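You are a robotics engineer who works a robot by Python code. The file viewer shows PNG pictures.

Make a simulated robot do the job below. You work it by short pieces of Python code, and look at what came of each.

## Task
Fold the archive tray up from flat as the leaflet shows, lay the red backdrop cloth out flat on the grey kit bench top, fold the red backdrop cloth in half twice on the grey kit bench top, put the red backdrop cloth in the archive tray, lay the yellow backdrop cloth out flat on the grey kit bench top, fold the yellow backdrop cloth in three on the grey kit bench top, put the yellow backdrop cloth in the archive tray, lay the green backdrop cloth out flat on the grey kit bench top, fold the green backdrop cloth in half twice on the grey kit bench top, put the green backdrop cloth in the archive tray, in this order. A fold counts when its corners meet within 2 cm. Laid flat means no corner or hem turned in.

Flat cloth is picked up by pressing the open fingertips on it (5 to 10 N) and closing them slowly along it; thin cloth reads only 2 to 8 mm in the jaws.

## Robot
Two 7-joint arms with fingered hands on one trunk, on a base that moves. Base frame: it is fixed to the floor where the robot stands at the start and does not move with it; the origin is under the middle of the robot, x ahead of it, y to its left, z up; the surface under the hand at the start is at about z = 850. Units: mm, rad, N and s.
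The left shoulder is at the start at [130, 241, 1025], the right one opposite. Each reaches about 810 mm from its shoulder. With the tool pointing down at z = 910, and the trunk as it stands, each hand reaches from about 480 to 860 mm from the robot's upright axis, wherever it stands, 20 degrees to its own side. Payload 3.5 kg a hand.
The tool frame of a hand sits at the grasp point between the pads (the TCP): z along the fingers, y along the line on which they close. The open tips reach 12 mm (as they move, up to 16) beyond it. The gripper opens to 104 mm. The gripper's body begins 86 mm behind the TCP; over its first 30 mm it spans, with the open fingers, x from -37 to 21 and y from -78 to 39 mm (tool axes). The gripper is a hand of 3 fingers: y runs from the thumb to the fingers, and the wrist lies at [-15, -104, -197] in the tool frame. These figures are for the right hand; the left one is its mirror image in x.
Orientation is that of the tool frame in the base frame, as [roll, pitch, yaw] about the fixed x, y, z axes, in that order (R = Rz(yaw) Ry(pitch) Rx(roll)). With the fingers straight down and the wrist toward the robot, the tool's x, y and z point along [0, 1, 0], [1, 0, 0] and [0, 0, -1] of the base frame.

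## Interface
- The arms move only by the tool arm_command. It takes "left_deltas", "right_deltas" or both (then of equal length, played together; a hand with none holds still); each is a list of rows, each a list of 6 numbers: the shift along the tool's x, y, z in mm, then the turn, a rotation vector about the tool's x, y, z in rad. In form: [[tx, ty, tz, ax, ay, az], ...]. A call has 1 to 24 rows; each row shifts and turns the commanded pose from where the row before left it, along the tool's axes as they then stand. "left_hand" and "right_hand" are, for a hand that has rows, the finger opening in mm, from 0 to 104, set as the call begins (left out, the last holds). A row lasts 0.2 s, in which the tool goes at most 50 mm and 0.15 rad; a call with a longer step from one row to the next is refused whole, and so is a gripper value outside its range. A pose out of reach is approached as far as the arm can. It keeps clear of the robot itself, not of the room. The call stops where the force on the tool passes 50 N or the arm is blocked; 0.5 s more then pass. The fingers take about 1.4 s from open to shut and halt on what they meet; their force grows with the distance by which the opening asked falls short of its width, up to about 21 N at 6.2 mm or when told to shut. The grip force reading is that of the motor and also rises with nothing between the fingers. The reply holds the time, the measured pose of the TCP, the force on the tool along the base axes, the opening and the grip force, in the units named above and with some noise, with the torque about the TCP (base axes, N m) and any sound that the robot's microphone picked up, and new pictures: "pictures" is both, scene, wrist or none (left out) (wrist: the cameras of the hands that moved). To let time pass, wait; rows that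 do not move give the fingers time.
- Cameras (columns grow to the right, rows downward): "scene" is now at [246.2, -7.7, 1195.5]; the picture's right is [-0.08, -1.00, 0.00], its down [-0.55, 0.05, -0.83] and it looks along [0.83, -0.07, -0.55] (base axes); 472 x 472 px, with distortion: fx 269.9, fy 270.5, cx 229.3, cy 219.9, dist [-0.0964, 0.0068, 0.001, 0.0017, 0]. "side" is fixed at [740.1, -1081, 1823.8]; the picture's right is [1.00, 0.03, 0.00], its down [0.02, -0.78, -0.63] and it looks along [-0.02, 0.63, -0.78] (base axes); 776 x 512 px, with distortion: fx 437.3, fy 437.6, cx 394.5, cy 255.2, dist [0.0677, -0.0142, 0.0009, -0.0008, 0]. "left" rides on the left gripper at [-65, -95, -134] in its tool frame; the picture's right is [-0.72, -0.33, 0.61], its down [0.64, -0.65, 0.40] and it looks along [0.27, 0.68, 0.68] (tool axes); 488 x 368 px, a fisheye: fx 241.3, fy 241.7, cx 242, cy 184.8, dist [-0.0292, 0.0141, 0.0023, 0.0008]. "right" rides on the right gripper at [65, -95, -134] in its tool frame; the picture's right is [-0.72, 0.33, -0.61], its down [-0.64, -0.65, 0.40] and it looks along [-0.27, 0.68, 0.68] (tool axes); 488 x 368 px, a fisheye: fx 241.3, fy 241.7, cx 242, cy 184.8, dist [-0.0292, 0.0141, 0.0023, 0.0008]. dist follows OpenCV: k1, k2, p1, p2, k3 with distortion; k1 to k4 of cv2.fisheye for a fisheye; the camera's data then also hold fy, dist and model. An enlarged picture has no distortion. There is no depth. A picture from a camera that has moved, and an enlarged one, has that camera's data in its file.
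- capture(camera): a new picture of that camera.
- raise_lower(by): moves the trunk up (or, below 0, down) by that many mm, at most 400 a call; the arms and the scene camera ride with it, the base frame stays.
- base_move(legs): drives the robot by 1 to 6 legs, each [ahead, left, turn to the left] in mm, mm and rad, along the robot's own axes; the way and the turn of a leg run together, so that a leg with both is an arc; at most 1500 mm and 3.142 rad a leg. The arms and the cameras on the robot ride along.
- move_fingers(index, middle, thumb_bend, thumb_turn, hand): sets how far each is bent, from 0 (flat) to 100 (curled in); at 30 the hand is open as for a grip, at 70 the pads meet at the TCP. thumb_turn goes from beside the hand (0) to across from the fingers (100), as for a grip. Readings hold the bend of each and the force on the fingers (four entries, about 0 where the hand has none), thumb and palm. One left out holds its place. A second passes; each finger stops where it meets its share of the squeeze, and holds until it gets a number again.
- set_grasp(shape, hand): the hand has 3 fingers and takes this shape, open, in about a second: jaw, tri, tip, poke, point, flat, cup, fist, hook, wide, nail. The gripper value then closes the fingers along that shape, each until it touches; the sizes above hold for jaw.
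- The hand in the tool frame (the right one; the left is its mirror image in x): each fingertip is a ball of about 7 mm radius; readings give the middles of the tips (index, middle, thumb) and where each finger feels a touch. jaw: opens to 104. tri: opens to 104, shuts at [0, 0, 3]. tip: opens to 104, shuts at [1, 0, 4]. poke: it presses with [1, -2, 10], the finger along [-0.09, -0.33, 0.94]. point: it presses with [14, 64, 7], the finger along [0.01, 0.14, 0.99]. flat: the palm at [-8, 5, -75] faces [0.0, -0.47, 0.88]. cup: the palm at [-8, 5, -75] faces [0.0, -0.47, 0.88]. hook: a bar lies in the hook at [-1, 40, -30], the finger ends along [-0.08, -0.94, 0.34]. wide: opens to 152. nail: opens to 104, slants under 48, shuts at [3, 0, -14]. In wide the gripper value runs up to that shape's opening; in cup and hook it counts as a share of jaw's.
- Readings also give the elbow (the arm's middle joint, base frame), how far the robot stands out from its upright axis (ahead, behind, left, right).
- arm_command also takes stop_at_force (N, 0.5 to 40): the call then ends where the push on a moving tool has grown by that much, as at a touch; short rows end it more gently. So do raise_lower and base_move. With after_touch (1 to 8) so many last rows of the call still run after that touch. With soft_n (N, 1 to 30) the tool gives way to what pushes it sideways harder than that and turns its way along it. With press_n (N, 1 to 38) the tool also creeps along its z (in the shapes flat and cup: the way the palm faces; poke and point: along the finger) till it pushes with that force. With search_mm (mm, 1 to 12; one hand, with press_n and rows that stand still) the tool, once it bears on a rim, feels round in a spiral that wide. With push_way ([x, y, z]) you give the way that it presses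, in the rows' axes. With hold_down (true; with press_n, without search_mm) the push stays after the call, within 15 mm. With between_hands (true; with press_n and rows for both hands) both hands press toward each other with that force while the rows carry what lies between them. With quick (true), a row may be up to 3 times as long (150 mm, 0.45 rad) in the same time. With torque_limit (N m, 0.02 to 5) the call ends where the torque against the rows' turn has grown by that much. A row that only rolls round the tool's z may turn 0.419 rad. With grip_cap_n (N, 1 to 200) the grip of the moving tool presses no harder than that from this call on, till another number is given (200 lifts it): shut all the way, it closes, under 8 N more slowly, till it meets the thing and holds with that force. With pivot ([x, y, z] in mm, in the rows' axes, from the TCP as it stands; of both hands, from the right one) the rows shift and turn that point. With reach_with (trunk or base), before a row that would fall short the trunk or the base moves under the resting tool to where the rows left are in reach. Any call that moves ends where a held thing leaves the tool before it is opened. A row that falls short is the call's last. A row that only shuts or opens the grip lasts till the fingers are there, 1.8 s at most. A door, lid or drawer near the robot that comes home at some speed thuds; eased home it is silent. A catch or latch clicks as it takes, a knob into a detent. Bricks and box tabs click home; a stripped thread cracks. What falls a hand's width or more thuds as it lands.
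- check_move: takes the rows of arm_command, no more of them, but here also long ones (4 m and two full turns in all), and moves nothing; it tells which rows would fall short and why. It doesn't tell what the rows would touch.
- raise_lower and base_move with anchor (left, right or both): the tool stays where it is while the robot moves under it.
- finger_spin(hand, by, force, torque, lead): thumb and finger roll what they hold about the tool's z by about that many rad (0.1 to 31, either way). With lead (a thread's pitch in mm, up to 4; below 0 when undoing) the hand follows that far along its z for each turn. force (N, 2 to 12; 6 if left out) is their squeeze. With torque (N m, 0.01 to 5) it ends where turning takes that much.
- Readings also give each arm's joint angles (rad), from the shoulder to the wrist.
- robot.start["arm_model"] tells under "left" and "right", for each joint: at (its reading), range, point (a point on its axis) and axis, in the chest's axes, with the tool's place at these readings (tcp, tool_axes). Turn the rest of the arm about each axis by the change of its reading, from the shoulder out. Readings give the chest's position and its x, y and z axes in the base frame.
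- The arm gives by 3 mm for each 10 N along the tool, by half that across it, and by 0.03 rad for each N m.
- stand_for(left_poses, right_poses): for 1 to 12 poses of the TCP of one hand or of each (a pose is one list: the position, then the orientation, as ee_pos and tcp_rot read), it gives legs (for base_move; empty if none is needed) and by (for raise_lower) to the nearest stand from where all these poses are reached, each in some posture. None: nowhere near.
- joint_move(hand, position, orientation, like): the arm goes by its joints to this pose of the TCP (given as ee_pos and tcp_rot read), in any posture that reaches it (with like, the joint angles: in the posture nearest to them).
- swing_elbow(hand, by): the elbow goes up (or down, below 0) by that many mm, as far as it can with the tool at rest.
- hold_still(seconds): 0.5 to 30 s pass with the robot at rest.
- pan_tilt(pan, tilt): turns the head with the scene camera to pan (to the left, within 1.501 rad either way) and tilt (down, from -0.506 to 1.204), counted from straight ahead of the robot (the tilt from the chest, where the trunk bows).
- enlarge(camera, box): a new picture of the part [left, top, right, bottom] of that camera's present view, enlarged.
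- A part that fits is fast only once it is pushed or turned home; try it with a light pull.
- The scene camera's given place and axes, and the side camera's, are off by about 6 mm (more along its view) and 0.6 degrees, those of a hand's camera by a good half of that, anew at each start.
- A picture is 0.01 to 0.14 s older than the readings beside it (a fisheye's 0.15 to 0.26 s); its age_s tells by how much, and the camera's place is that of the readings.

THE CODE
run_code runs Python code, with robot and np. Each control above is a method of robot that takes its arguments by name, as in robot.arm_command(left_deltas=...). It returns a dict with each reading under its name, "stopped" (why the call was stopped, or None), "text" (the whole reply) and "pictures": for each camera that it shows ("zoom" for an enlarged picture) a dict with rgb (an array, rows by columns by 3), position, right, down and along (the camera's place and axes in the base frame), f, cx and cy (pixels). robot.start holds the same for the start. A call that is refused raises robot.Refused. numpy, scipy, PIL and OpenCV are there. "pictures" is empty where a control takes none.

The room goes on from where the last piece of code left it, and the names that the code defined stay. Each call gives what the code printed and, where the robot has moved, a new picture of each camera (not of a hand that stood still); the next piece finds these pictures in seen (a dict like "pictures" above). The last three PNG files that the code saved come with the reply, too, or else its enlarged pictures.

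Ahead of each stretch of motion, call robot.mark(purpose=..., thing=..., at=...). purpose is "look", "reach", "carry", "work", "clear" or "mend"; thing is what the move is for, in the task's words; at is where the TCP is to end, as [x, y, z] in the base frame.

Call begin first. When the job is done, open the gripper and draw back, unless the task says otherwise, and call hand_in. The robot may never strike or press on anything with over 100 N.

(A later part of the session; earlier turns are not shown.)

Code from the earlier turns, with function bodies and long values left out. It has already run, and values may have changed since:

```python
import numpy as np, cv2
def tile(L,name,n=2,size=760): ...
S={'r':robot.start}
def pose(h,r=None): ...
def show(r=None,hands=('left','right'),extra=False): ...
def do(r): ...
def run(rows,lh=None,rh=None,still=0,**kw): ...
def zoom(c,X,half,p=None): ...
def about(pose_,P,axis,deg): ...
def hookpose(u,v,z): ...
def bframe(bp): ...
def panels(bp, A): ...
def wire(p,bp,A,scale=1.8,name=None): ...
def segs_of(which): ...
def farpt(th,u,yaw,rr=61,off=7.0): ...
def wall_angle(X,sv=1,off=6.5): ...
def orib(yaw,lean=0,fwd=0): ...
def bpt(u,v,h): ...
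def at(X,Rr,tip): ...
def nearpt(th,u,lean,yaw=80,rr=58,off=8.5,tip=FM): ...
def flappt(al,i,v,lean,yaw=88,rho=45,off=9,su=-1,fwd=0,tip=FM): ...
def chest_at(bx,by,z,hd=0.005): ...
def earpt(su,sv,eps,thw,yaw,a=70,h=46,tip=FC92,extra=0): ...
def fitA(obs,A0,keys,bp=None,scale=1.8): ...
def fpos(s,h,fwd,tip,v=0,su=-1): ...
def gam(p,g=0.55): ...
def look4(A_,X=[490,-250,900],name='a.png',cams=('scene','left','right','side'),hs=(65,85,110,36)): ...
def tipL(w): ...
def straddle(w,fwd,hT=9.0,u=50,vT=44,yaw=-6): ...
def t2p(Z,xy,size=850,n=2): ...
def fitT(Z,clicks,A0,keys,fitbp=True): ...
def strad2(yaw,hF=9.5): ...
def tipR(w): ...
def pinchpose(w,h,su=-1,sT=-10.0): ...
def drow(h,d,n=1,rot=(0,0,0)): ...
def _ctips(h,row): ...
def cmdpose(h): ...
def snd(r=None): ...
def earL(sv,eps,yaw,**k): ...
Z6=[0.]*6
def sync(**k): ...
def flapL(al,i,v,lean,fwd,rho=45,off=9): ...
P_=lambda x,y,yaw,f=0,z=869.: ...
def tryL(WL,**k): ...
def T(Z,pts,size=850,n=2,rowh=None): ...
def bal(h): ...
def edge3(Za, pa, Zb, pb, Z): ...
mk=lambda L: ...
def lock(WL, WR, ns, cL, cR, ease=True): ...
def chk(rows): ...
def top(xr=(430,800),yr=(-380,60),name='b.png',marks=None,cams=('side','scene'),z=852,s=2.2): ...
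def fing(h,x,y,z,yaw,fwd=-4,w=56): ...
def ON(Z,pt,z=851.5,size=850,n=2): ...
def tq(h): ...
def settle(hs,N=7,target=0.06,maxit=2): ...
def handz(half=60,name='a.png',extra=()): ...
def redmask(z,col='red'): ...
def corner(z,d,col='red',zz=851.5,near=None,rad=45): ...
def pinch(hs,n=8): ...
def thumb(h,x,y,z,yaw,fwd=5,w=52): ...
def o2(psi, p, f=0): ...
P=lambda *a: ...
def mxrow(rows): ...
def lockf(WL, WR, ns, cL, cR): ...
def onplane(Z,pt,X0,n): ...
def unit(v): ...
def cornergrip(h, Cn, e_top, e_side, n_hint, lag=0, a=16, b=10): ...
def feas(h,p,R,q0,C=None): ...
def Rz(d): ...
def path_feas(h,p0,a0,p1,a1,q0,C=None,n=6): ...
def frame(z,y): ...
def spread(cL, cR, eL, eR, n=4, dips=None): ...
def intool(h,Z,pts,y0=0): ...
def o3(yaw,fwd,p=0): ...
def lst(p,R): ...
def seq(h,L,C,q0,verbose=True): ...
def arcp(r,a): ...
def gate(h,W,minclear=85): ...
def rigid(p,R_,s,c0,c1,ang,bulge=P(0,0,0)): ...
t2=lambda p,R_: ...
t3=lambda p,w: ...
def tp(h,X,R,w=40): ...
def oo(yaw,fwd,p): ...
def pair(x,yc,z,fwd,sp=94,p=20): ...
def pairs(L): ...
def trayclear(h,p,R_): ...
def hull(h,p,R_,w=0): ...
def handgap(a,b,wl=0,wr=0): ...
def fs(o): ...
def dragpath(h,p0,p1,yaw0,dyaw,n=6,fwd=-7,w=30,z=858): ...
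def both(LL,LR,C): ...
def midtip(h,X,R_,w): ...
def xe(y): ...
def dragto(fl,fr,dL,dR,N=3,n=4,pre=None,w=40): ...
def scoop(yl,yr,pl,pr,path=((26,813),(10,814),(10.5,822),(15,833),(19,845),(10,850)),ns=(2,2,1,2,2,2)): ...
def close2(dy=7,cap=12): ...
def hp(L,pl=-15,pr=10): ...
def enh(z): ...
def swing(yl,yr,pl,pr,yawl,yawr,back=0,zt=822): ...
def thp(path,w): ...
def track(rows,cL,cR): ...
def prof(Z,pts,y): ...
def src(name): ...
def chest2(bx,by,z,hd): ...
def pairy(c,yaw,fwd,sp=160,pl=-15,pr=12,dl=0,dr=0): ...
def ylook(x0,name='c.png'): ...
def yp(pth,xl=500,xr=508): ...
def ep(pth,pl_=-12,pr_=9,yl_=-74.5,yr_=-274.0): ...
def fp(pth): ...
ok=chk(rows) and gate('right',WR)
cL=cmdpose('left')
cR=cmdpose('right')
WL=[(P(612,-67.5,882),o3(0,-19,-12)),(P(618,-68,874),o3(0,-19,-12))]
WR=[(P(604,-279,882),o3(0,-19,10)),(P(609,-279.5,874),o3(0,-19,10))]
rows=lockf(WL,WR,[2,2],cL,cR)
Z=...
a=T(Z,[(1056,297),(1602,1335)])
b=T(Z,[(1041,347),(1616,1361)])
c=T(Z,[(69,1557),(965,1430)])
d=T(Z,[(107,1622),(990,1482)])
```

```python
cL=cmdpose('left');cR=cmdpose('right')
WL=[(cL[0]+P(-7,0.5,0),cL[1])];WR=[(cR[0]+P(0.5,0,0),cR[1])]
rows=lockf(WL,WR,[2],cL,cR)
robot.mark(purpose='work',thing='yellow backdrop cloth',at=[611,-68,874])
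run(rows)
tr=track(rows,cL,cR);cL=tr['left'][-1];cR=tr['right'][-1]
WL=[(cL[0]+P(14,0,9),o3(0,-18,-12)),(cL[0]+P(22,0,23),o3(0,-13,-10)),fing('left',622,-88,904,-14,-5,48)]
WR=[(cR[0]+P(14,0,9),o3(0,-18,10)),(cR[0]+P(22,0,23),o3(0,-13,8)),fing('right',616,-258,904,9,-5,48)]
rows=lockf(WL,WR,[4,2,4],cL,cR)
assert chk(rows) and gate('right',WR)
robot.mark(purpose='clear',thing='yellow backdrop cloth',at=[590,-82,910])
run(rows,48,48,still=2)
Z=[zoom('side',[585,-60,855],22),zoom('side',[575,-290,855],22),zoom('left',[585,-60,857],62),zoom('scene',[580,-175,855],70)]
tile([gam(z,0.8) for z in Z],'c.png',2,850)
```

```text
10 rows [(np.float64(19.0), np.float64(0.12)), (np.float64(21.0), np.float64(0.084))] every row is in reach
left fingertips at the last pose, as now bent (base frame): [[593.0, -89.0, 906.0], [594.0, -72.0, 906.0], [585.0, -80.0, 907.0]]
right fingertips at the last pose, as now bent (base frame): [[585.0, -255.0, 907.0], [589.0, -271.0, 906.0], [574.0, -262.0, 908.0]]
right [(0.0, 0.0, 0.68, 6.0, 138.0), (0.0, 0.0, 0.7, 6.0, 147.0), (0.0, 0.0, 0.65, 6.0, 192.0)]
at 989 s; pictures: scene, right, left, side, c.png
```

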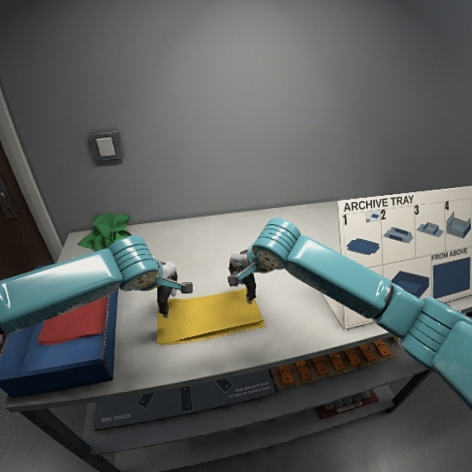

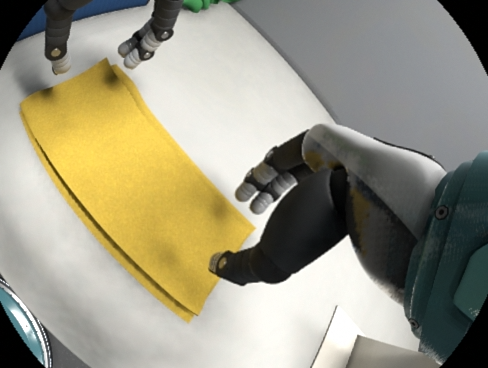

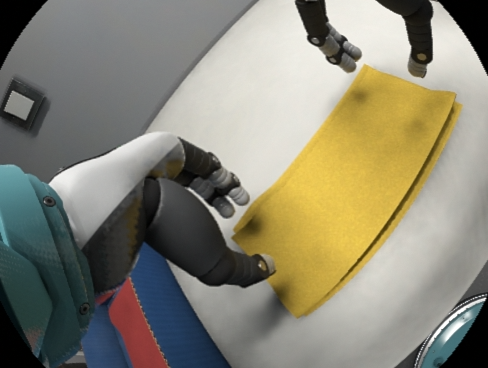

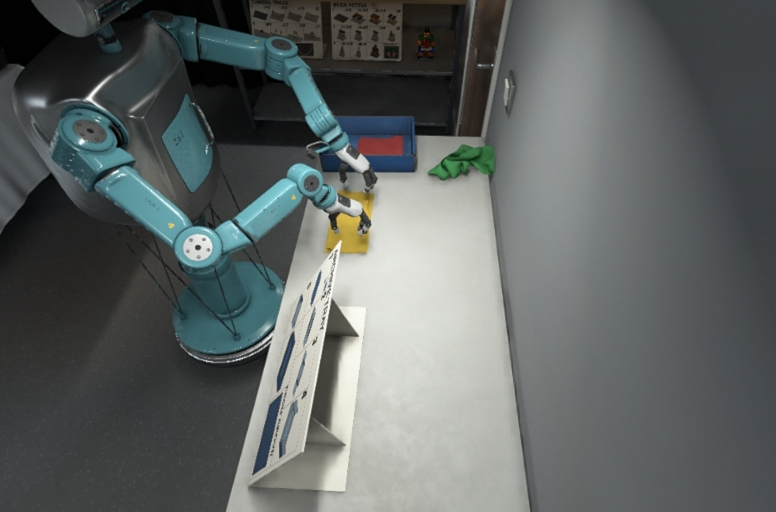

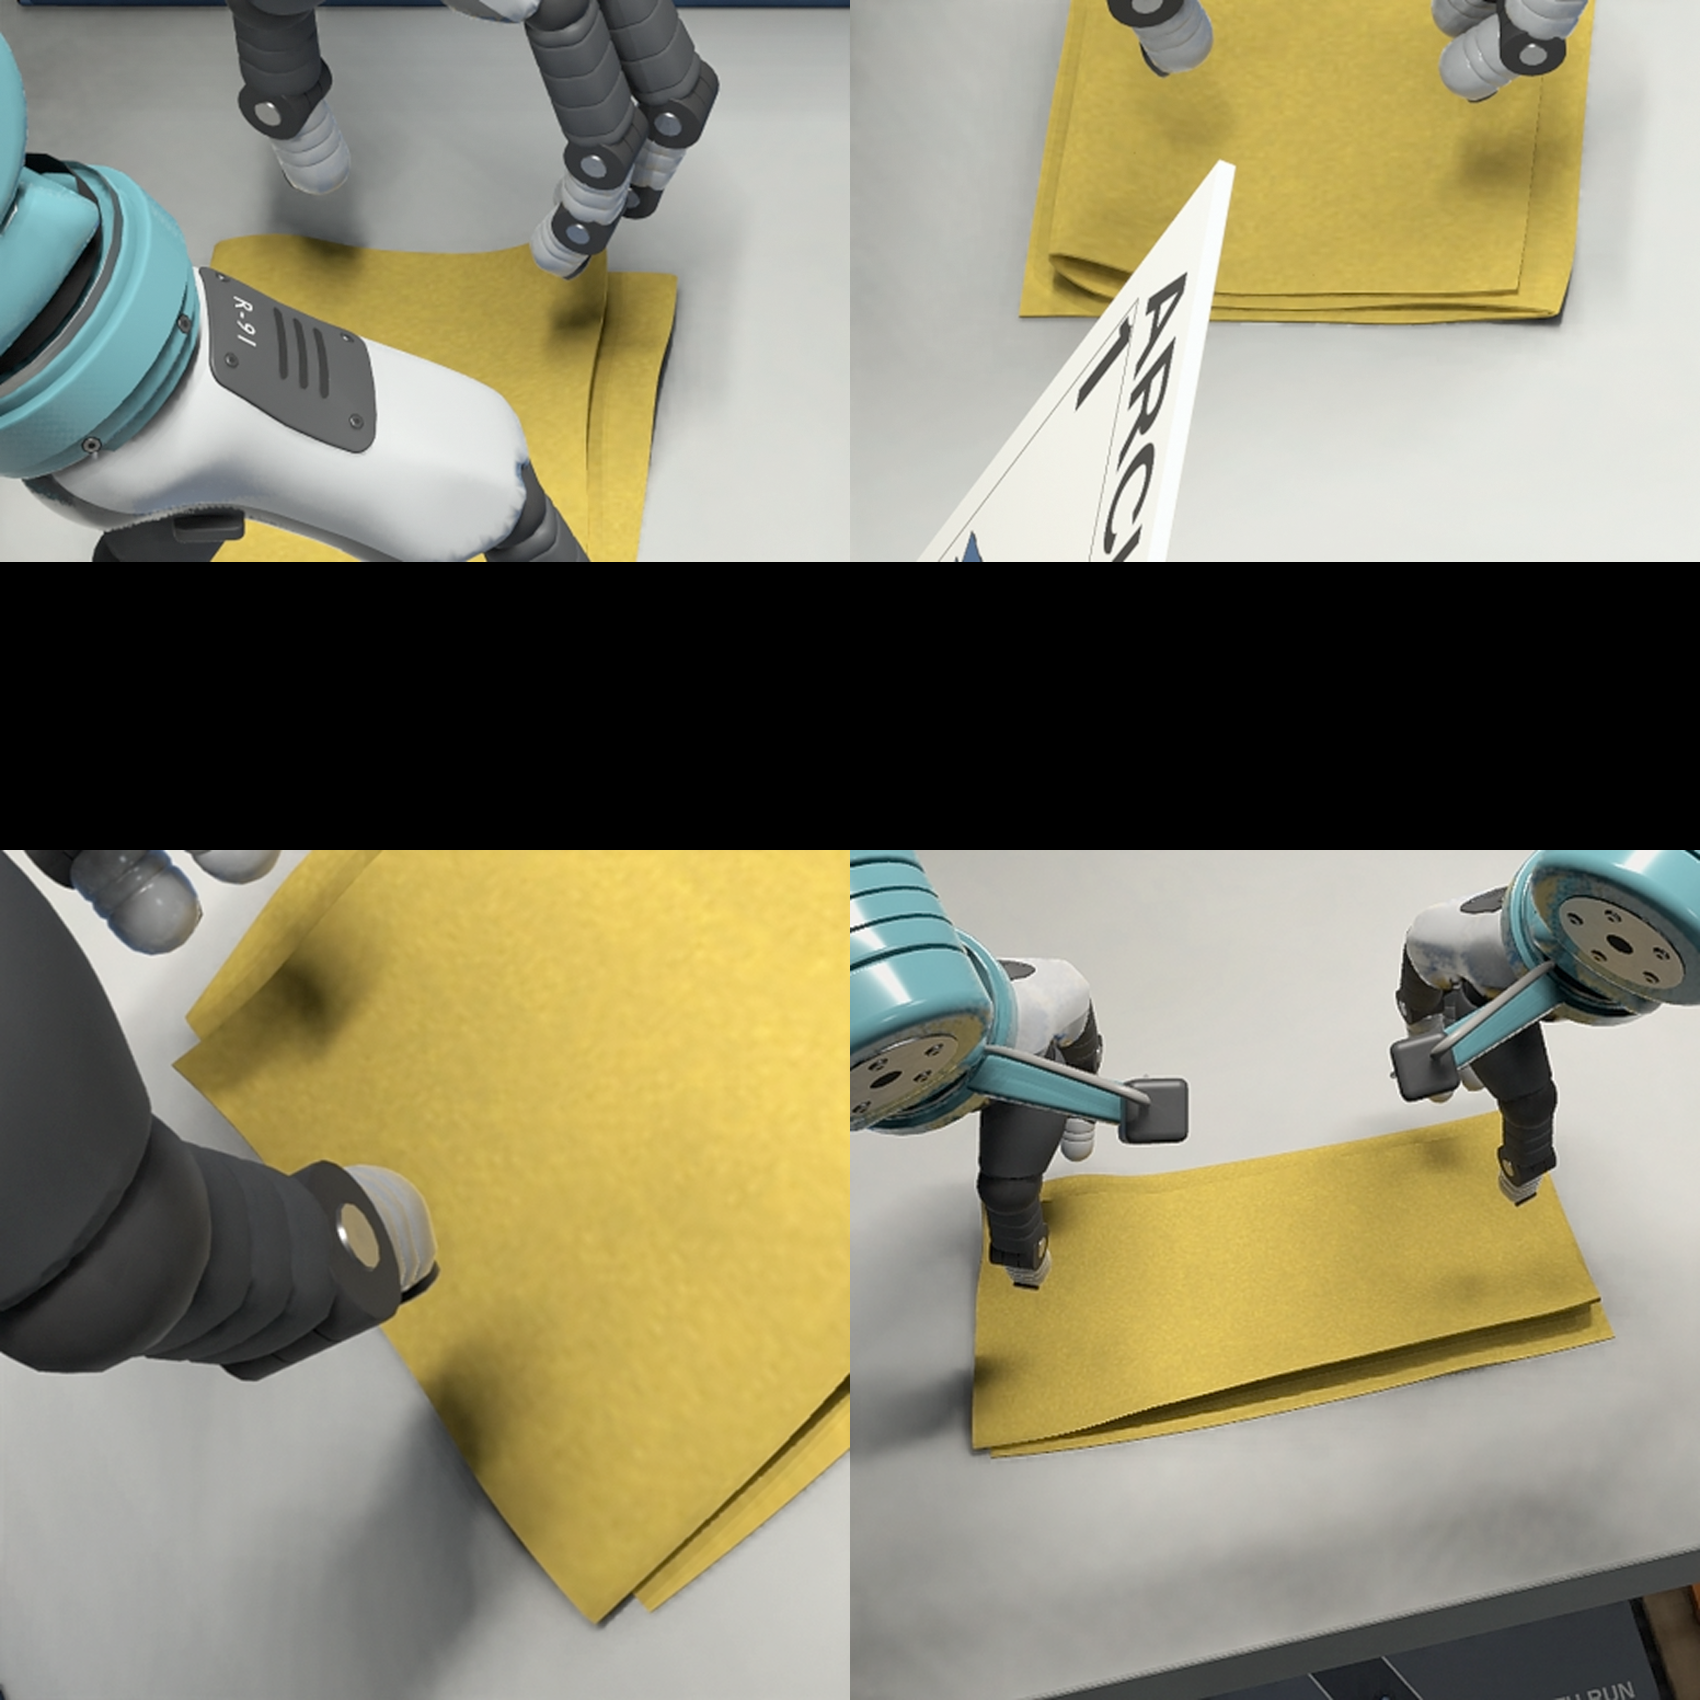

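```python
a=T(Z,[(677,275),(185,1019)])
c=T(Z,[(597,1624),(973,1447)]);d=T(Z,[(651,1612),(992,1457)]);print('left crook-hemA',(c-d).round(1))
e=T(Z,[(1050,255),(1601,1299)]);f=T(Z,[(1019,316),(1615,1337)]);print('right crook-hemA',(e-f).round(1))
g=ON(Z,(1519,289),854);h_=ON(Z,(1559,314),852);print('right hemB-apex',(g-h_).round(1))
Z3=[zoom('right',[630,-55,860],25),zoom('left',[630,-55,860],25),zoom('right',[630,-292,855],25),zoom('left',[630,-292,855],25)]
tile([gam(z,0.7) for z in Z3],'a.png',2,850)
```

```text
[645.9 -51.8 852.2] [0.4 0.4] [[645.6, -51.1], [647.2, -51.1]]
[526.7 -44.8 855.8] [0.3 0.3] [[527.7, -42.7], [529.5, -44.4]]
[523.5 -50.9 852.2] [0.6 0.6] [[524.0, -49.8], [523.8, -51.3]]
left crook-hemA [3.3 6.  3.6]
[ 524.3 -292.4  865.5] [0.4 0.4] [[521.3, -280.2], [533.2, -297.1]]
[ 516.2 -297.   849.6] [0. 0.] [[516.5, -298.1], [515.3, -296.6]]
right crook-hemA [ 8.1  4.6 15.9]
[ 628.6 -289.8  854. ]
[ 637.9 -295.2  852. ]
right hemB-apex [-9.3  5.4  2. ]
at 989 s; pictures: a.png
```

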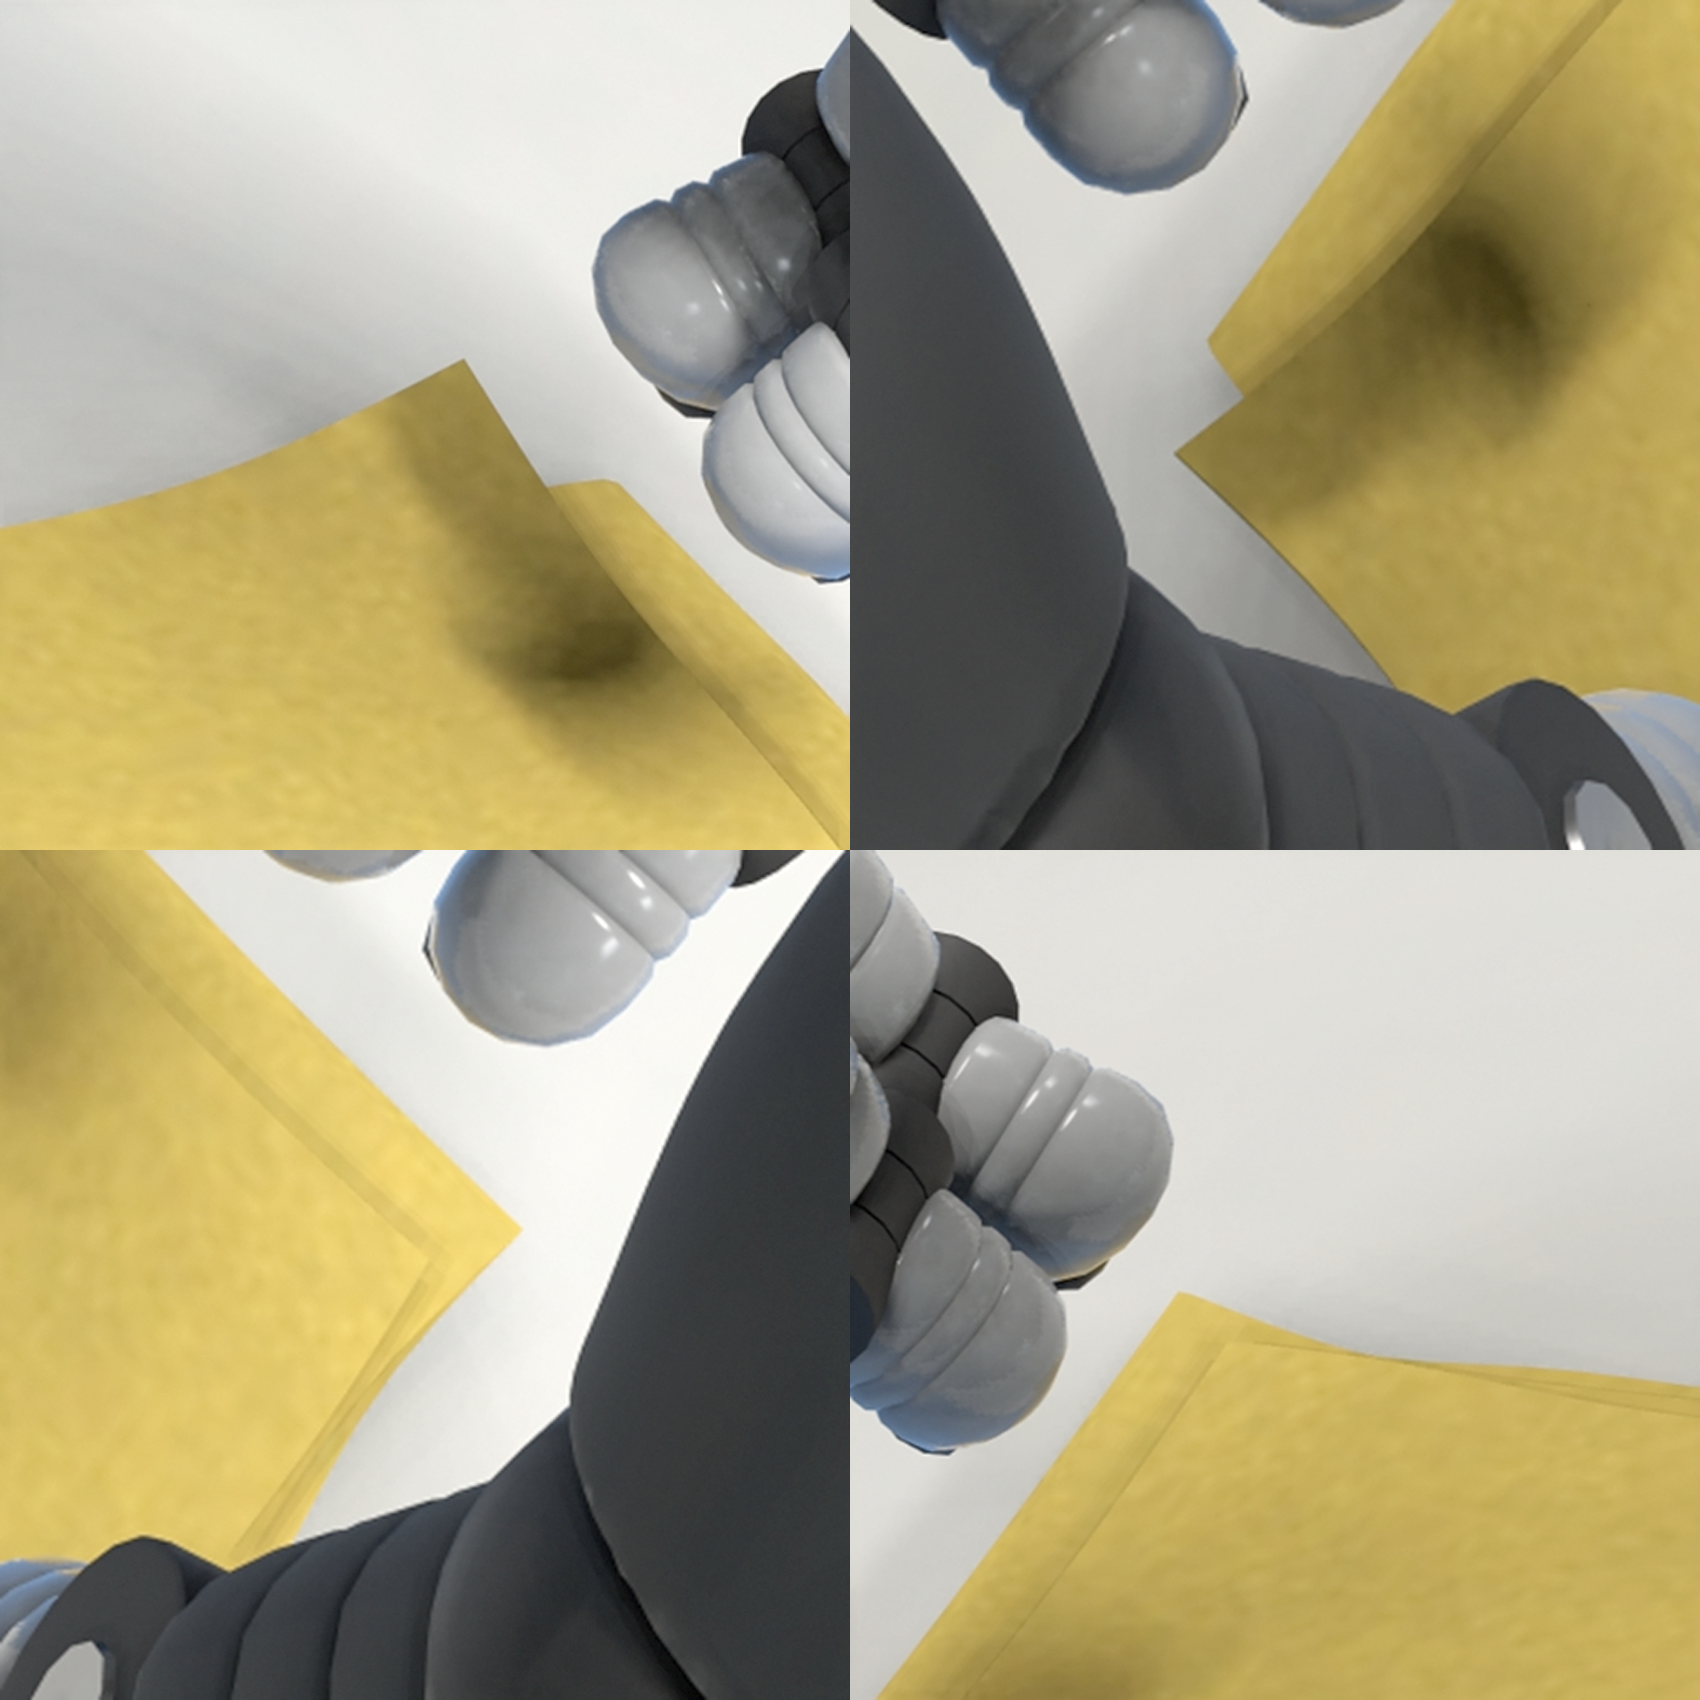

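```python
a=T(Z3,[(464,359),(1174,453)]);b=T(Z3,[(612,481),(1208,343)]);print('left',(a-b).round(1),np.linalg.norm(a-b).round(1))
a=T(Z3,[(432,1262),(1226,1345)]);b=T(Z3,[(522,1229),(1180,1293)]);print('right',(a-b).round(1),np.linalg.norm(a-b).round(1))
```

```text
[629.  -51.  871.1] [0.7 0.7] [[645.3, -33.0], [642.9, -43.0]]
[645.6 -52.3 854.2] [0.7 0.7] [[649.0, -49.5], [647.2, -51.3]]
left [-16.6   1.4  16.8] 23.7
[ 629.7 -291.4  855.2] [0.5 0.5] [[633.2, -293.3], [632.0, -294.6]]
[ 637.8 -296.1  855.8] [0.5 0.5] [[642.1, -298.4], [640.7, -299.9]]
right [-8.1  4.7 -0.6] 9.4
at 989 s; pictures: none, as the robot has not moved
```

```python
robot.mark(purpose='work',thing='yellow backdrop cloth',at=[540,-60,867])
pre=([fing('left',614,-67,881,-16,-5,48),fing('left',621,-67,872,-16,-5,48)],[fing('right',612,-272,881,10,-5,48),fing('right',612,-272,872,10,-5,48)],[2,1])
cL=cmdpose('left');cR=cmdpose('right')
WL=pre[0]+[fing('left',626,-67,862,-16,-5,48)];WR=pre[1]+[fing('right',612,-272,862,10,-5,48)]
rows=lockf(WL,WR,[2,1,2],cL,cR);assert chk(rows) and gate('right',WR)
run(rows)
do(robot.arm_command(left_deltas=[Z6]*4+drow('left',[-62,0,0],8),right_deltas=[Z6]*4+drow('right',[-62,0,0],8),press_n=4));show(S['r'])
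cL=cmdpose('left');cR=cmdpose('right')
WL=[(cL[0]+P(0,0,12),cL[1]),fing('left',528,-92,884,-20,-6,48)];WR=[(cR[0]+P(0,0,12),cR[1]),fing('right',523,-255,884,12,-6,48)]
rows=lockf(WL,WR,[2,2],cL,cR);assert chk(rows) and gate('right',WR)
robot.mark(purpose='reach',thing='yellow backdrop cloth',at=[float(v) for v in WL[-1][0]])
run(rows,still=2)
Z=[zoom('side',[525,-60,855],22),zoom('side',[515,-290,855],22),zoom('right',[525,-70,857],55),zoom('scene',[520,-175,855],80)]
tile([gam(z,0.8) for z in Z],'c.png',2,850)
```

```text
5 rows [(np.float64(20.9), np.float64(0.025)), (np.float64(16.5), np.float64(0.012))] every row is in reach
left fingertips at the last pose, as now bent (base frame): [[623.0, -75.0, 862.0], [628.0, -59.0, 862.0], [565.0, -52.0, 869.0]]
right fingertips at the last pose, as now bent (base frame): [[611.0, -263.0, 861.0], [615.0, -280.0, 861.0], [550.0, -280.0, 868.0]]
right [(0.0, 0.0, 0.73, 6.0, 179.0), (0.0, 0.0, 0.75, 6.0, 177.0), (0.0, 0.0, 0.78, 6.0, 174.0)]
t 993.9 stopped: None base [22.8, -101.7, 0.002]
  left [533.5 -60.9 866.3] z [-0.1  0.  -1. ] y [ 1.  -0.3 -0.1] F [1.3, -1.3, 2.6] w 48.4 g 0.1 ff [0.0, 0.0, 0.1, 0.0, 0.0, 0.1]
  right [ 521.6 -275.2  865.3] z [-0.1 -0.  -1. ] y [ 1.   0.2 -0.1] F [1.3, 0.3, 3.1] w 47.9 g 0.1 ff [0.1, 0.0, 0.1, 0.1, 0.0, 0.0]
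   left joints allow a turn about the tool's z of : [1.745, -1.745]
   right joints allow a turn about the tool's z of : [2.618, -2.269]
   stops so far : 1, the hardest at 67 N
4 rows [(np.float64(29.8), np.float64(0.049)), (np.float64(22.7), np.float64(0.027))] every row is in reach
left fingertips at the last pose, as now bent (base frame): [[525.0, -100.0, 883.0], [531.0, -84.0, 884.0], [468.0, -73.0, 892.0]]
right fingertips at the last pose, as now bent (base frame): [[520.0, -246.0, 883.0], [525.0, -263.0, 884.0], [462.0, -265.0, 891.0]]
right [(0.0, 0.0, 0.66, 4.0, 189.0), (0.0, 0.0, 0.55, 4.0, 210.0)]
at 995 s; pictures: scene, right, left, side, c.png
```

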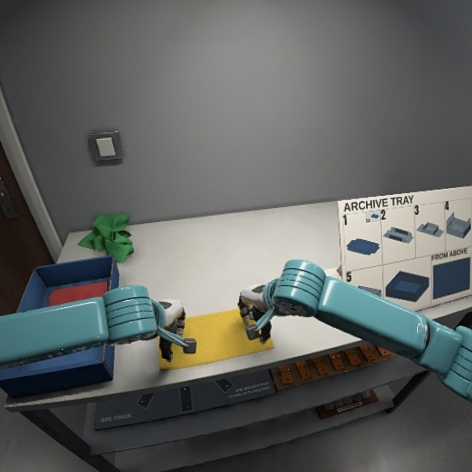

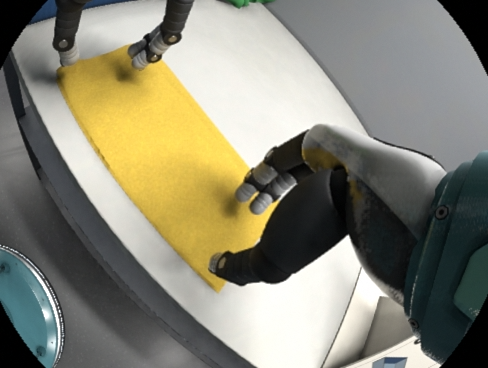

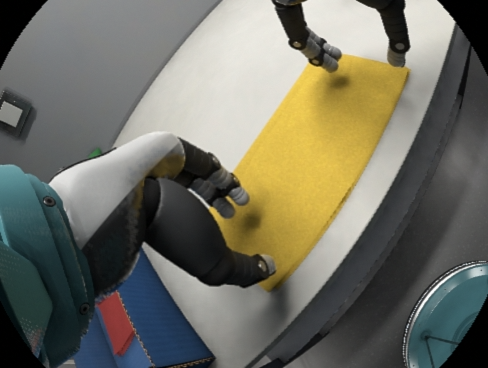

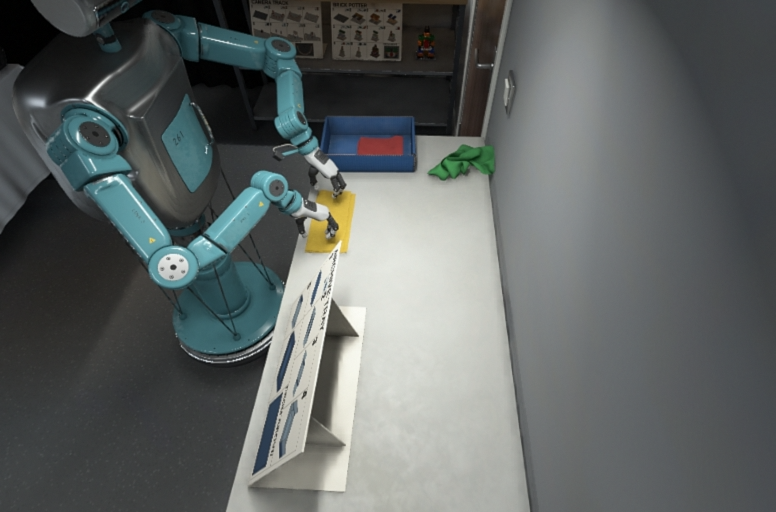

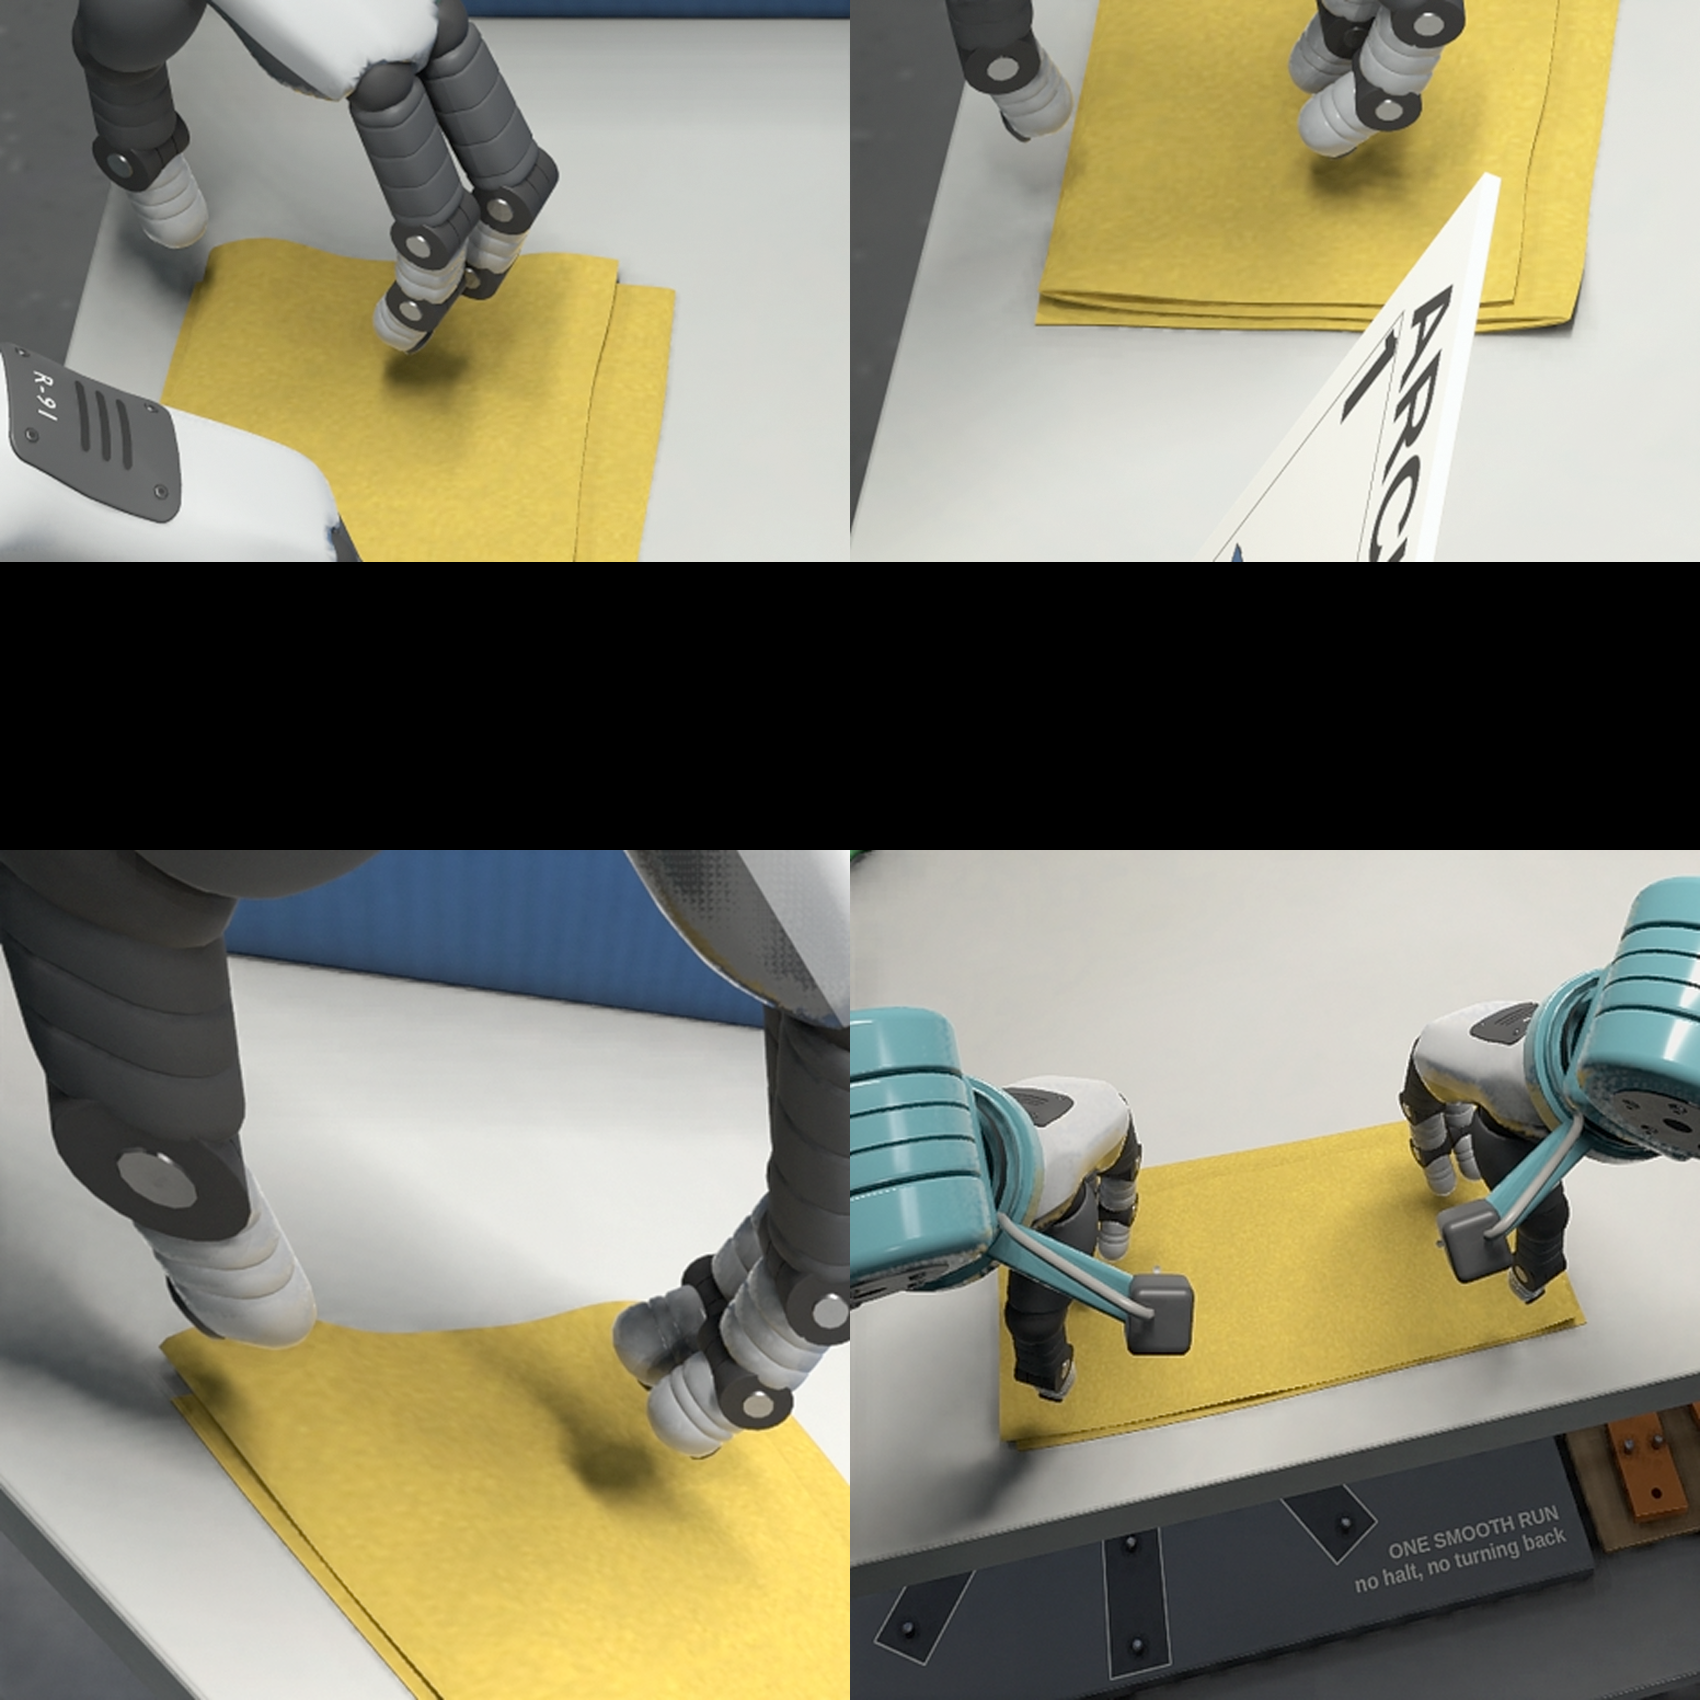

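```python
a=ON(Z,(618,261),855);b=ON(Z,(675,291),852.5);print('left hemB-apex',(a-b).round(1),np.linalg.norm(a-b).round(1))
a=ON(Z,(1514,300),854.5);b=ON(Z,(1571,319),854);print('right hemB-apex',(a-b).round(1),np.linalg.norm(a-b).round(1))
e=T(Z,[(1040,291),(1573,1319)]);f=T(Z,[(1035,324),(1586,1323)]);print('right crook-hemA',(e-f).round(1))
c=T(Z,[(160,1347),(1001,1440)]);d=T(Z,[(171,1399),(1018,1449)]);print('left crook-hemA',(c-d).round(1))
Z3=[zoom('side',[572,-52,855],8),zoom('side',[572,-294,855],8),zoom('side',[470,-294,855],8),zoom('side',[475,-52,855],8)]
tile([gam(z,0.7) for z in Z3],'a.png',2,850)
```

```text
[571.2 -47.7 855. ]
[586.  -55.5 852.5]
left hemB-apex [-14.8   7.8   2.5] 16.9
[ 567.7 -291.2  854.5]
[ 580.9 -295.9  854. ]
right hemB-apex [-13.2   4.7   0.5] 14.1
[ 460.8 -290.7  853.8] [0.1 0.1] [[459.9, -288.5], [462.3, -291.5]]
[ 459.9 -296.9  849.5] [0.1 0.1] [[460.3, -298.1], [459.2, -296.4]]
right crook-hemA [0.9 6.2 4.2]
[468.3 -46.5 854.4] [0.1 0.1] [[469.8, -43.1], [470.0, -46.0]]
[465.2 -52.5 850. ] [0. 0.] [[464.8, -53.4], [464.8, -52.6]]
left crook-hemA [3.1 6.  4.5]
at 995 s; pictures: a.png
```

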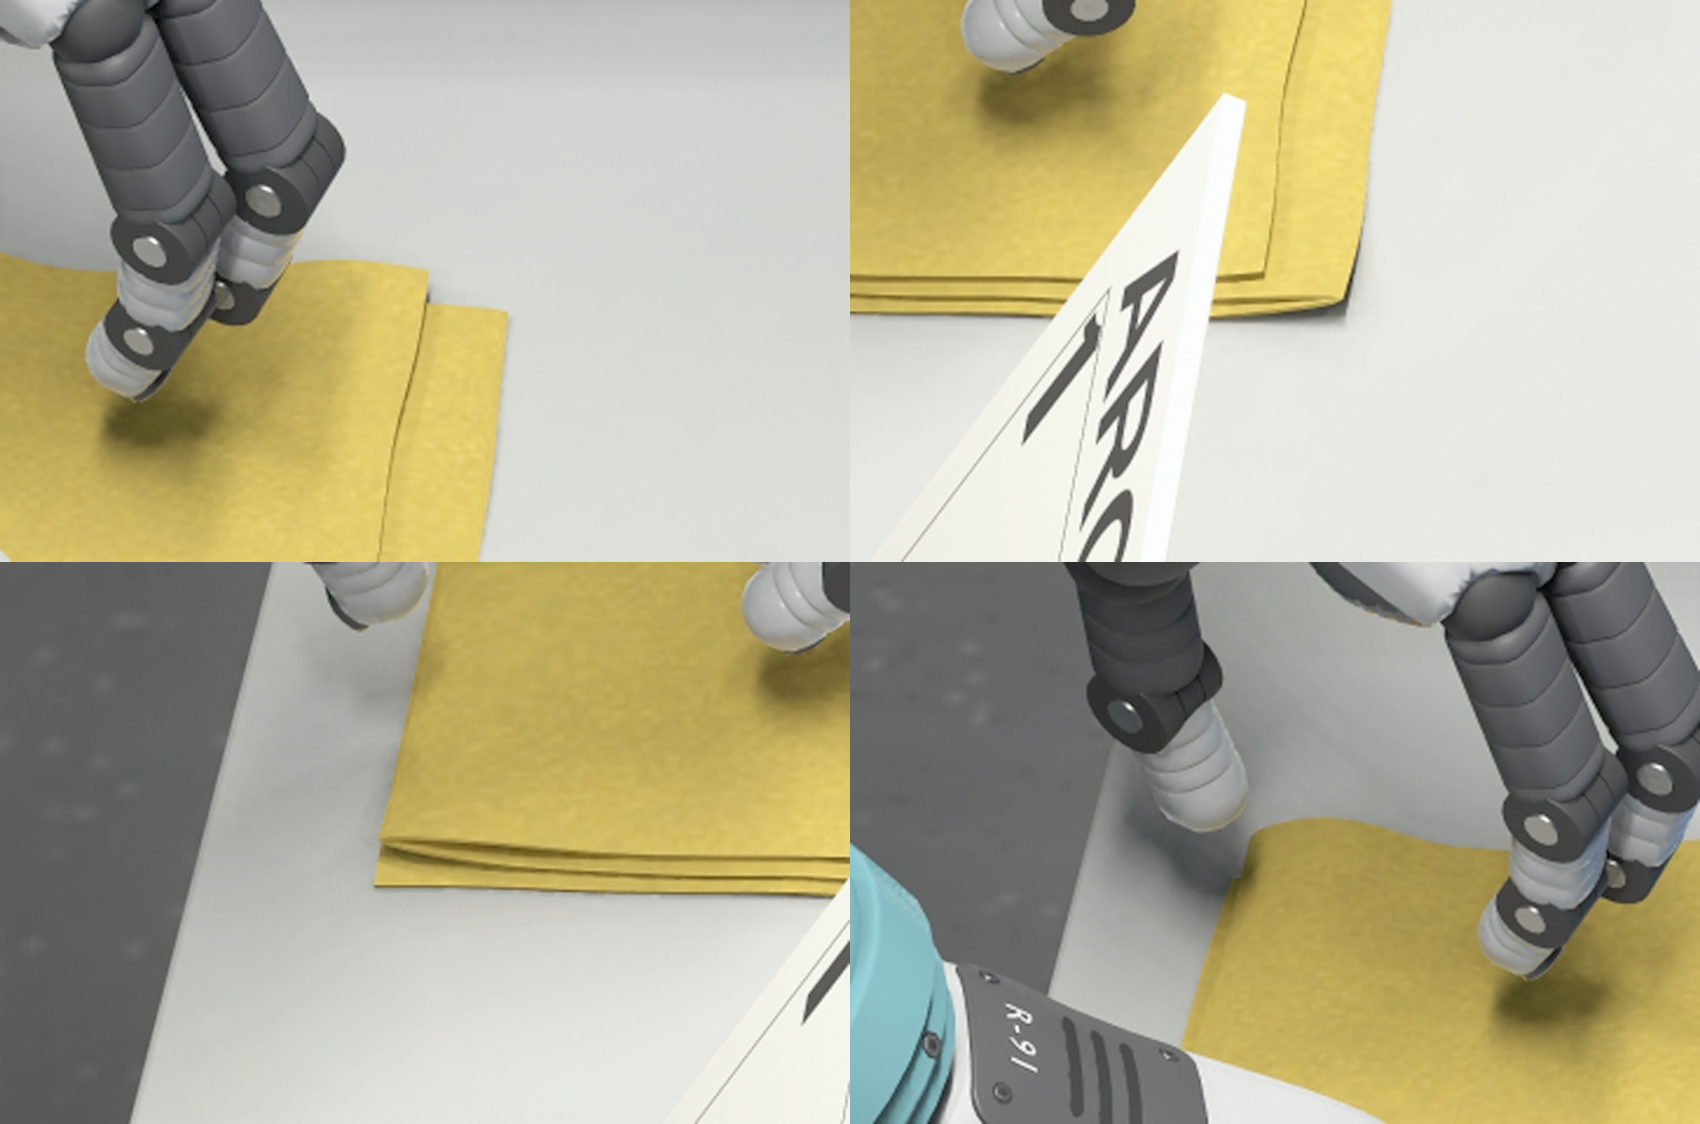

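```python
do(robot.hold_still(seconds=1.0))
robot.mark(purpose='work',thing='yellow backdrop cloth',at=[440,-80,866])
cL=cmdpose('left');cR=cmdpose('right')
WL=[fing('left',528,-90,861.5,-20,-6,48)];WR=[fing('right',523,-256,861.5,12,-6,48)]
rows=lockf(WL,WR,[3],cL,cR);assert chk(rows)
run(rows)
do(robot.arm_command(left_deltas=[Z6]*4+drow('left',[-57,0,0],8),right_deltas=[Z6]*4+drow('right',[-58,0,0],8),press_n=5));show(S['r'])
Z=[zoom('side',[460,-60,850],22),zoom('side',[450,-290,850],22),zoom('right',[440,-90,850],55),zoom('scene',[460,-175,850],90)]
tile([gam(z,0.8) for z in Z],'c.png',2,850)
```

```text
3 rows [(np.float64(7.4), np.float64(0.0)), (np.float64(7.3), np.float64(0.0))] every row is in reach
left fingertips at the last pose, as now bent (base frame): [[525.0, -97.0, 862.0], [531.0, -80.0, 862.0], [468.0, -70.0, 870.0]]
right fingertips at the last pose, as now bent (base frame): [[520.0, -248.0, 861.0], [525.0, -264.0, 861.0], [461.0, -266.0, 869.0]]
t 1000.4 stopped: None base [22.8, -101.7, 0.002]
  left [442.6 -82.  866.3] z [-0.1  0.  -1. ] y [ 0.9 -0.3 -0.1] F [1.0, 0.0, 4.5] w 47.9 g 0.1 ff [0.1, 0.0, 0.0, 0.1, 0.0, 0.0]
  right [ 434.7 -260.   866.3] z [-0.1 -0.  -1. ] y [ 1.   0.2 -0.1] F [1.0, 0.5, 4.3] w 48.2 g 0.1 ff [0.0, 0.0, 0.1, 0.0, 0.1, 0.0]
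   left joints allow a turn about the tool's z of : [3.491, -2.269]
   right joints allow a turn about the tool's z of : [0.873, -3.84]
   stops so far : 1, the hardest at 67 N
at 1001 s; pictures: scene, right, left, side, c.png
```

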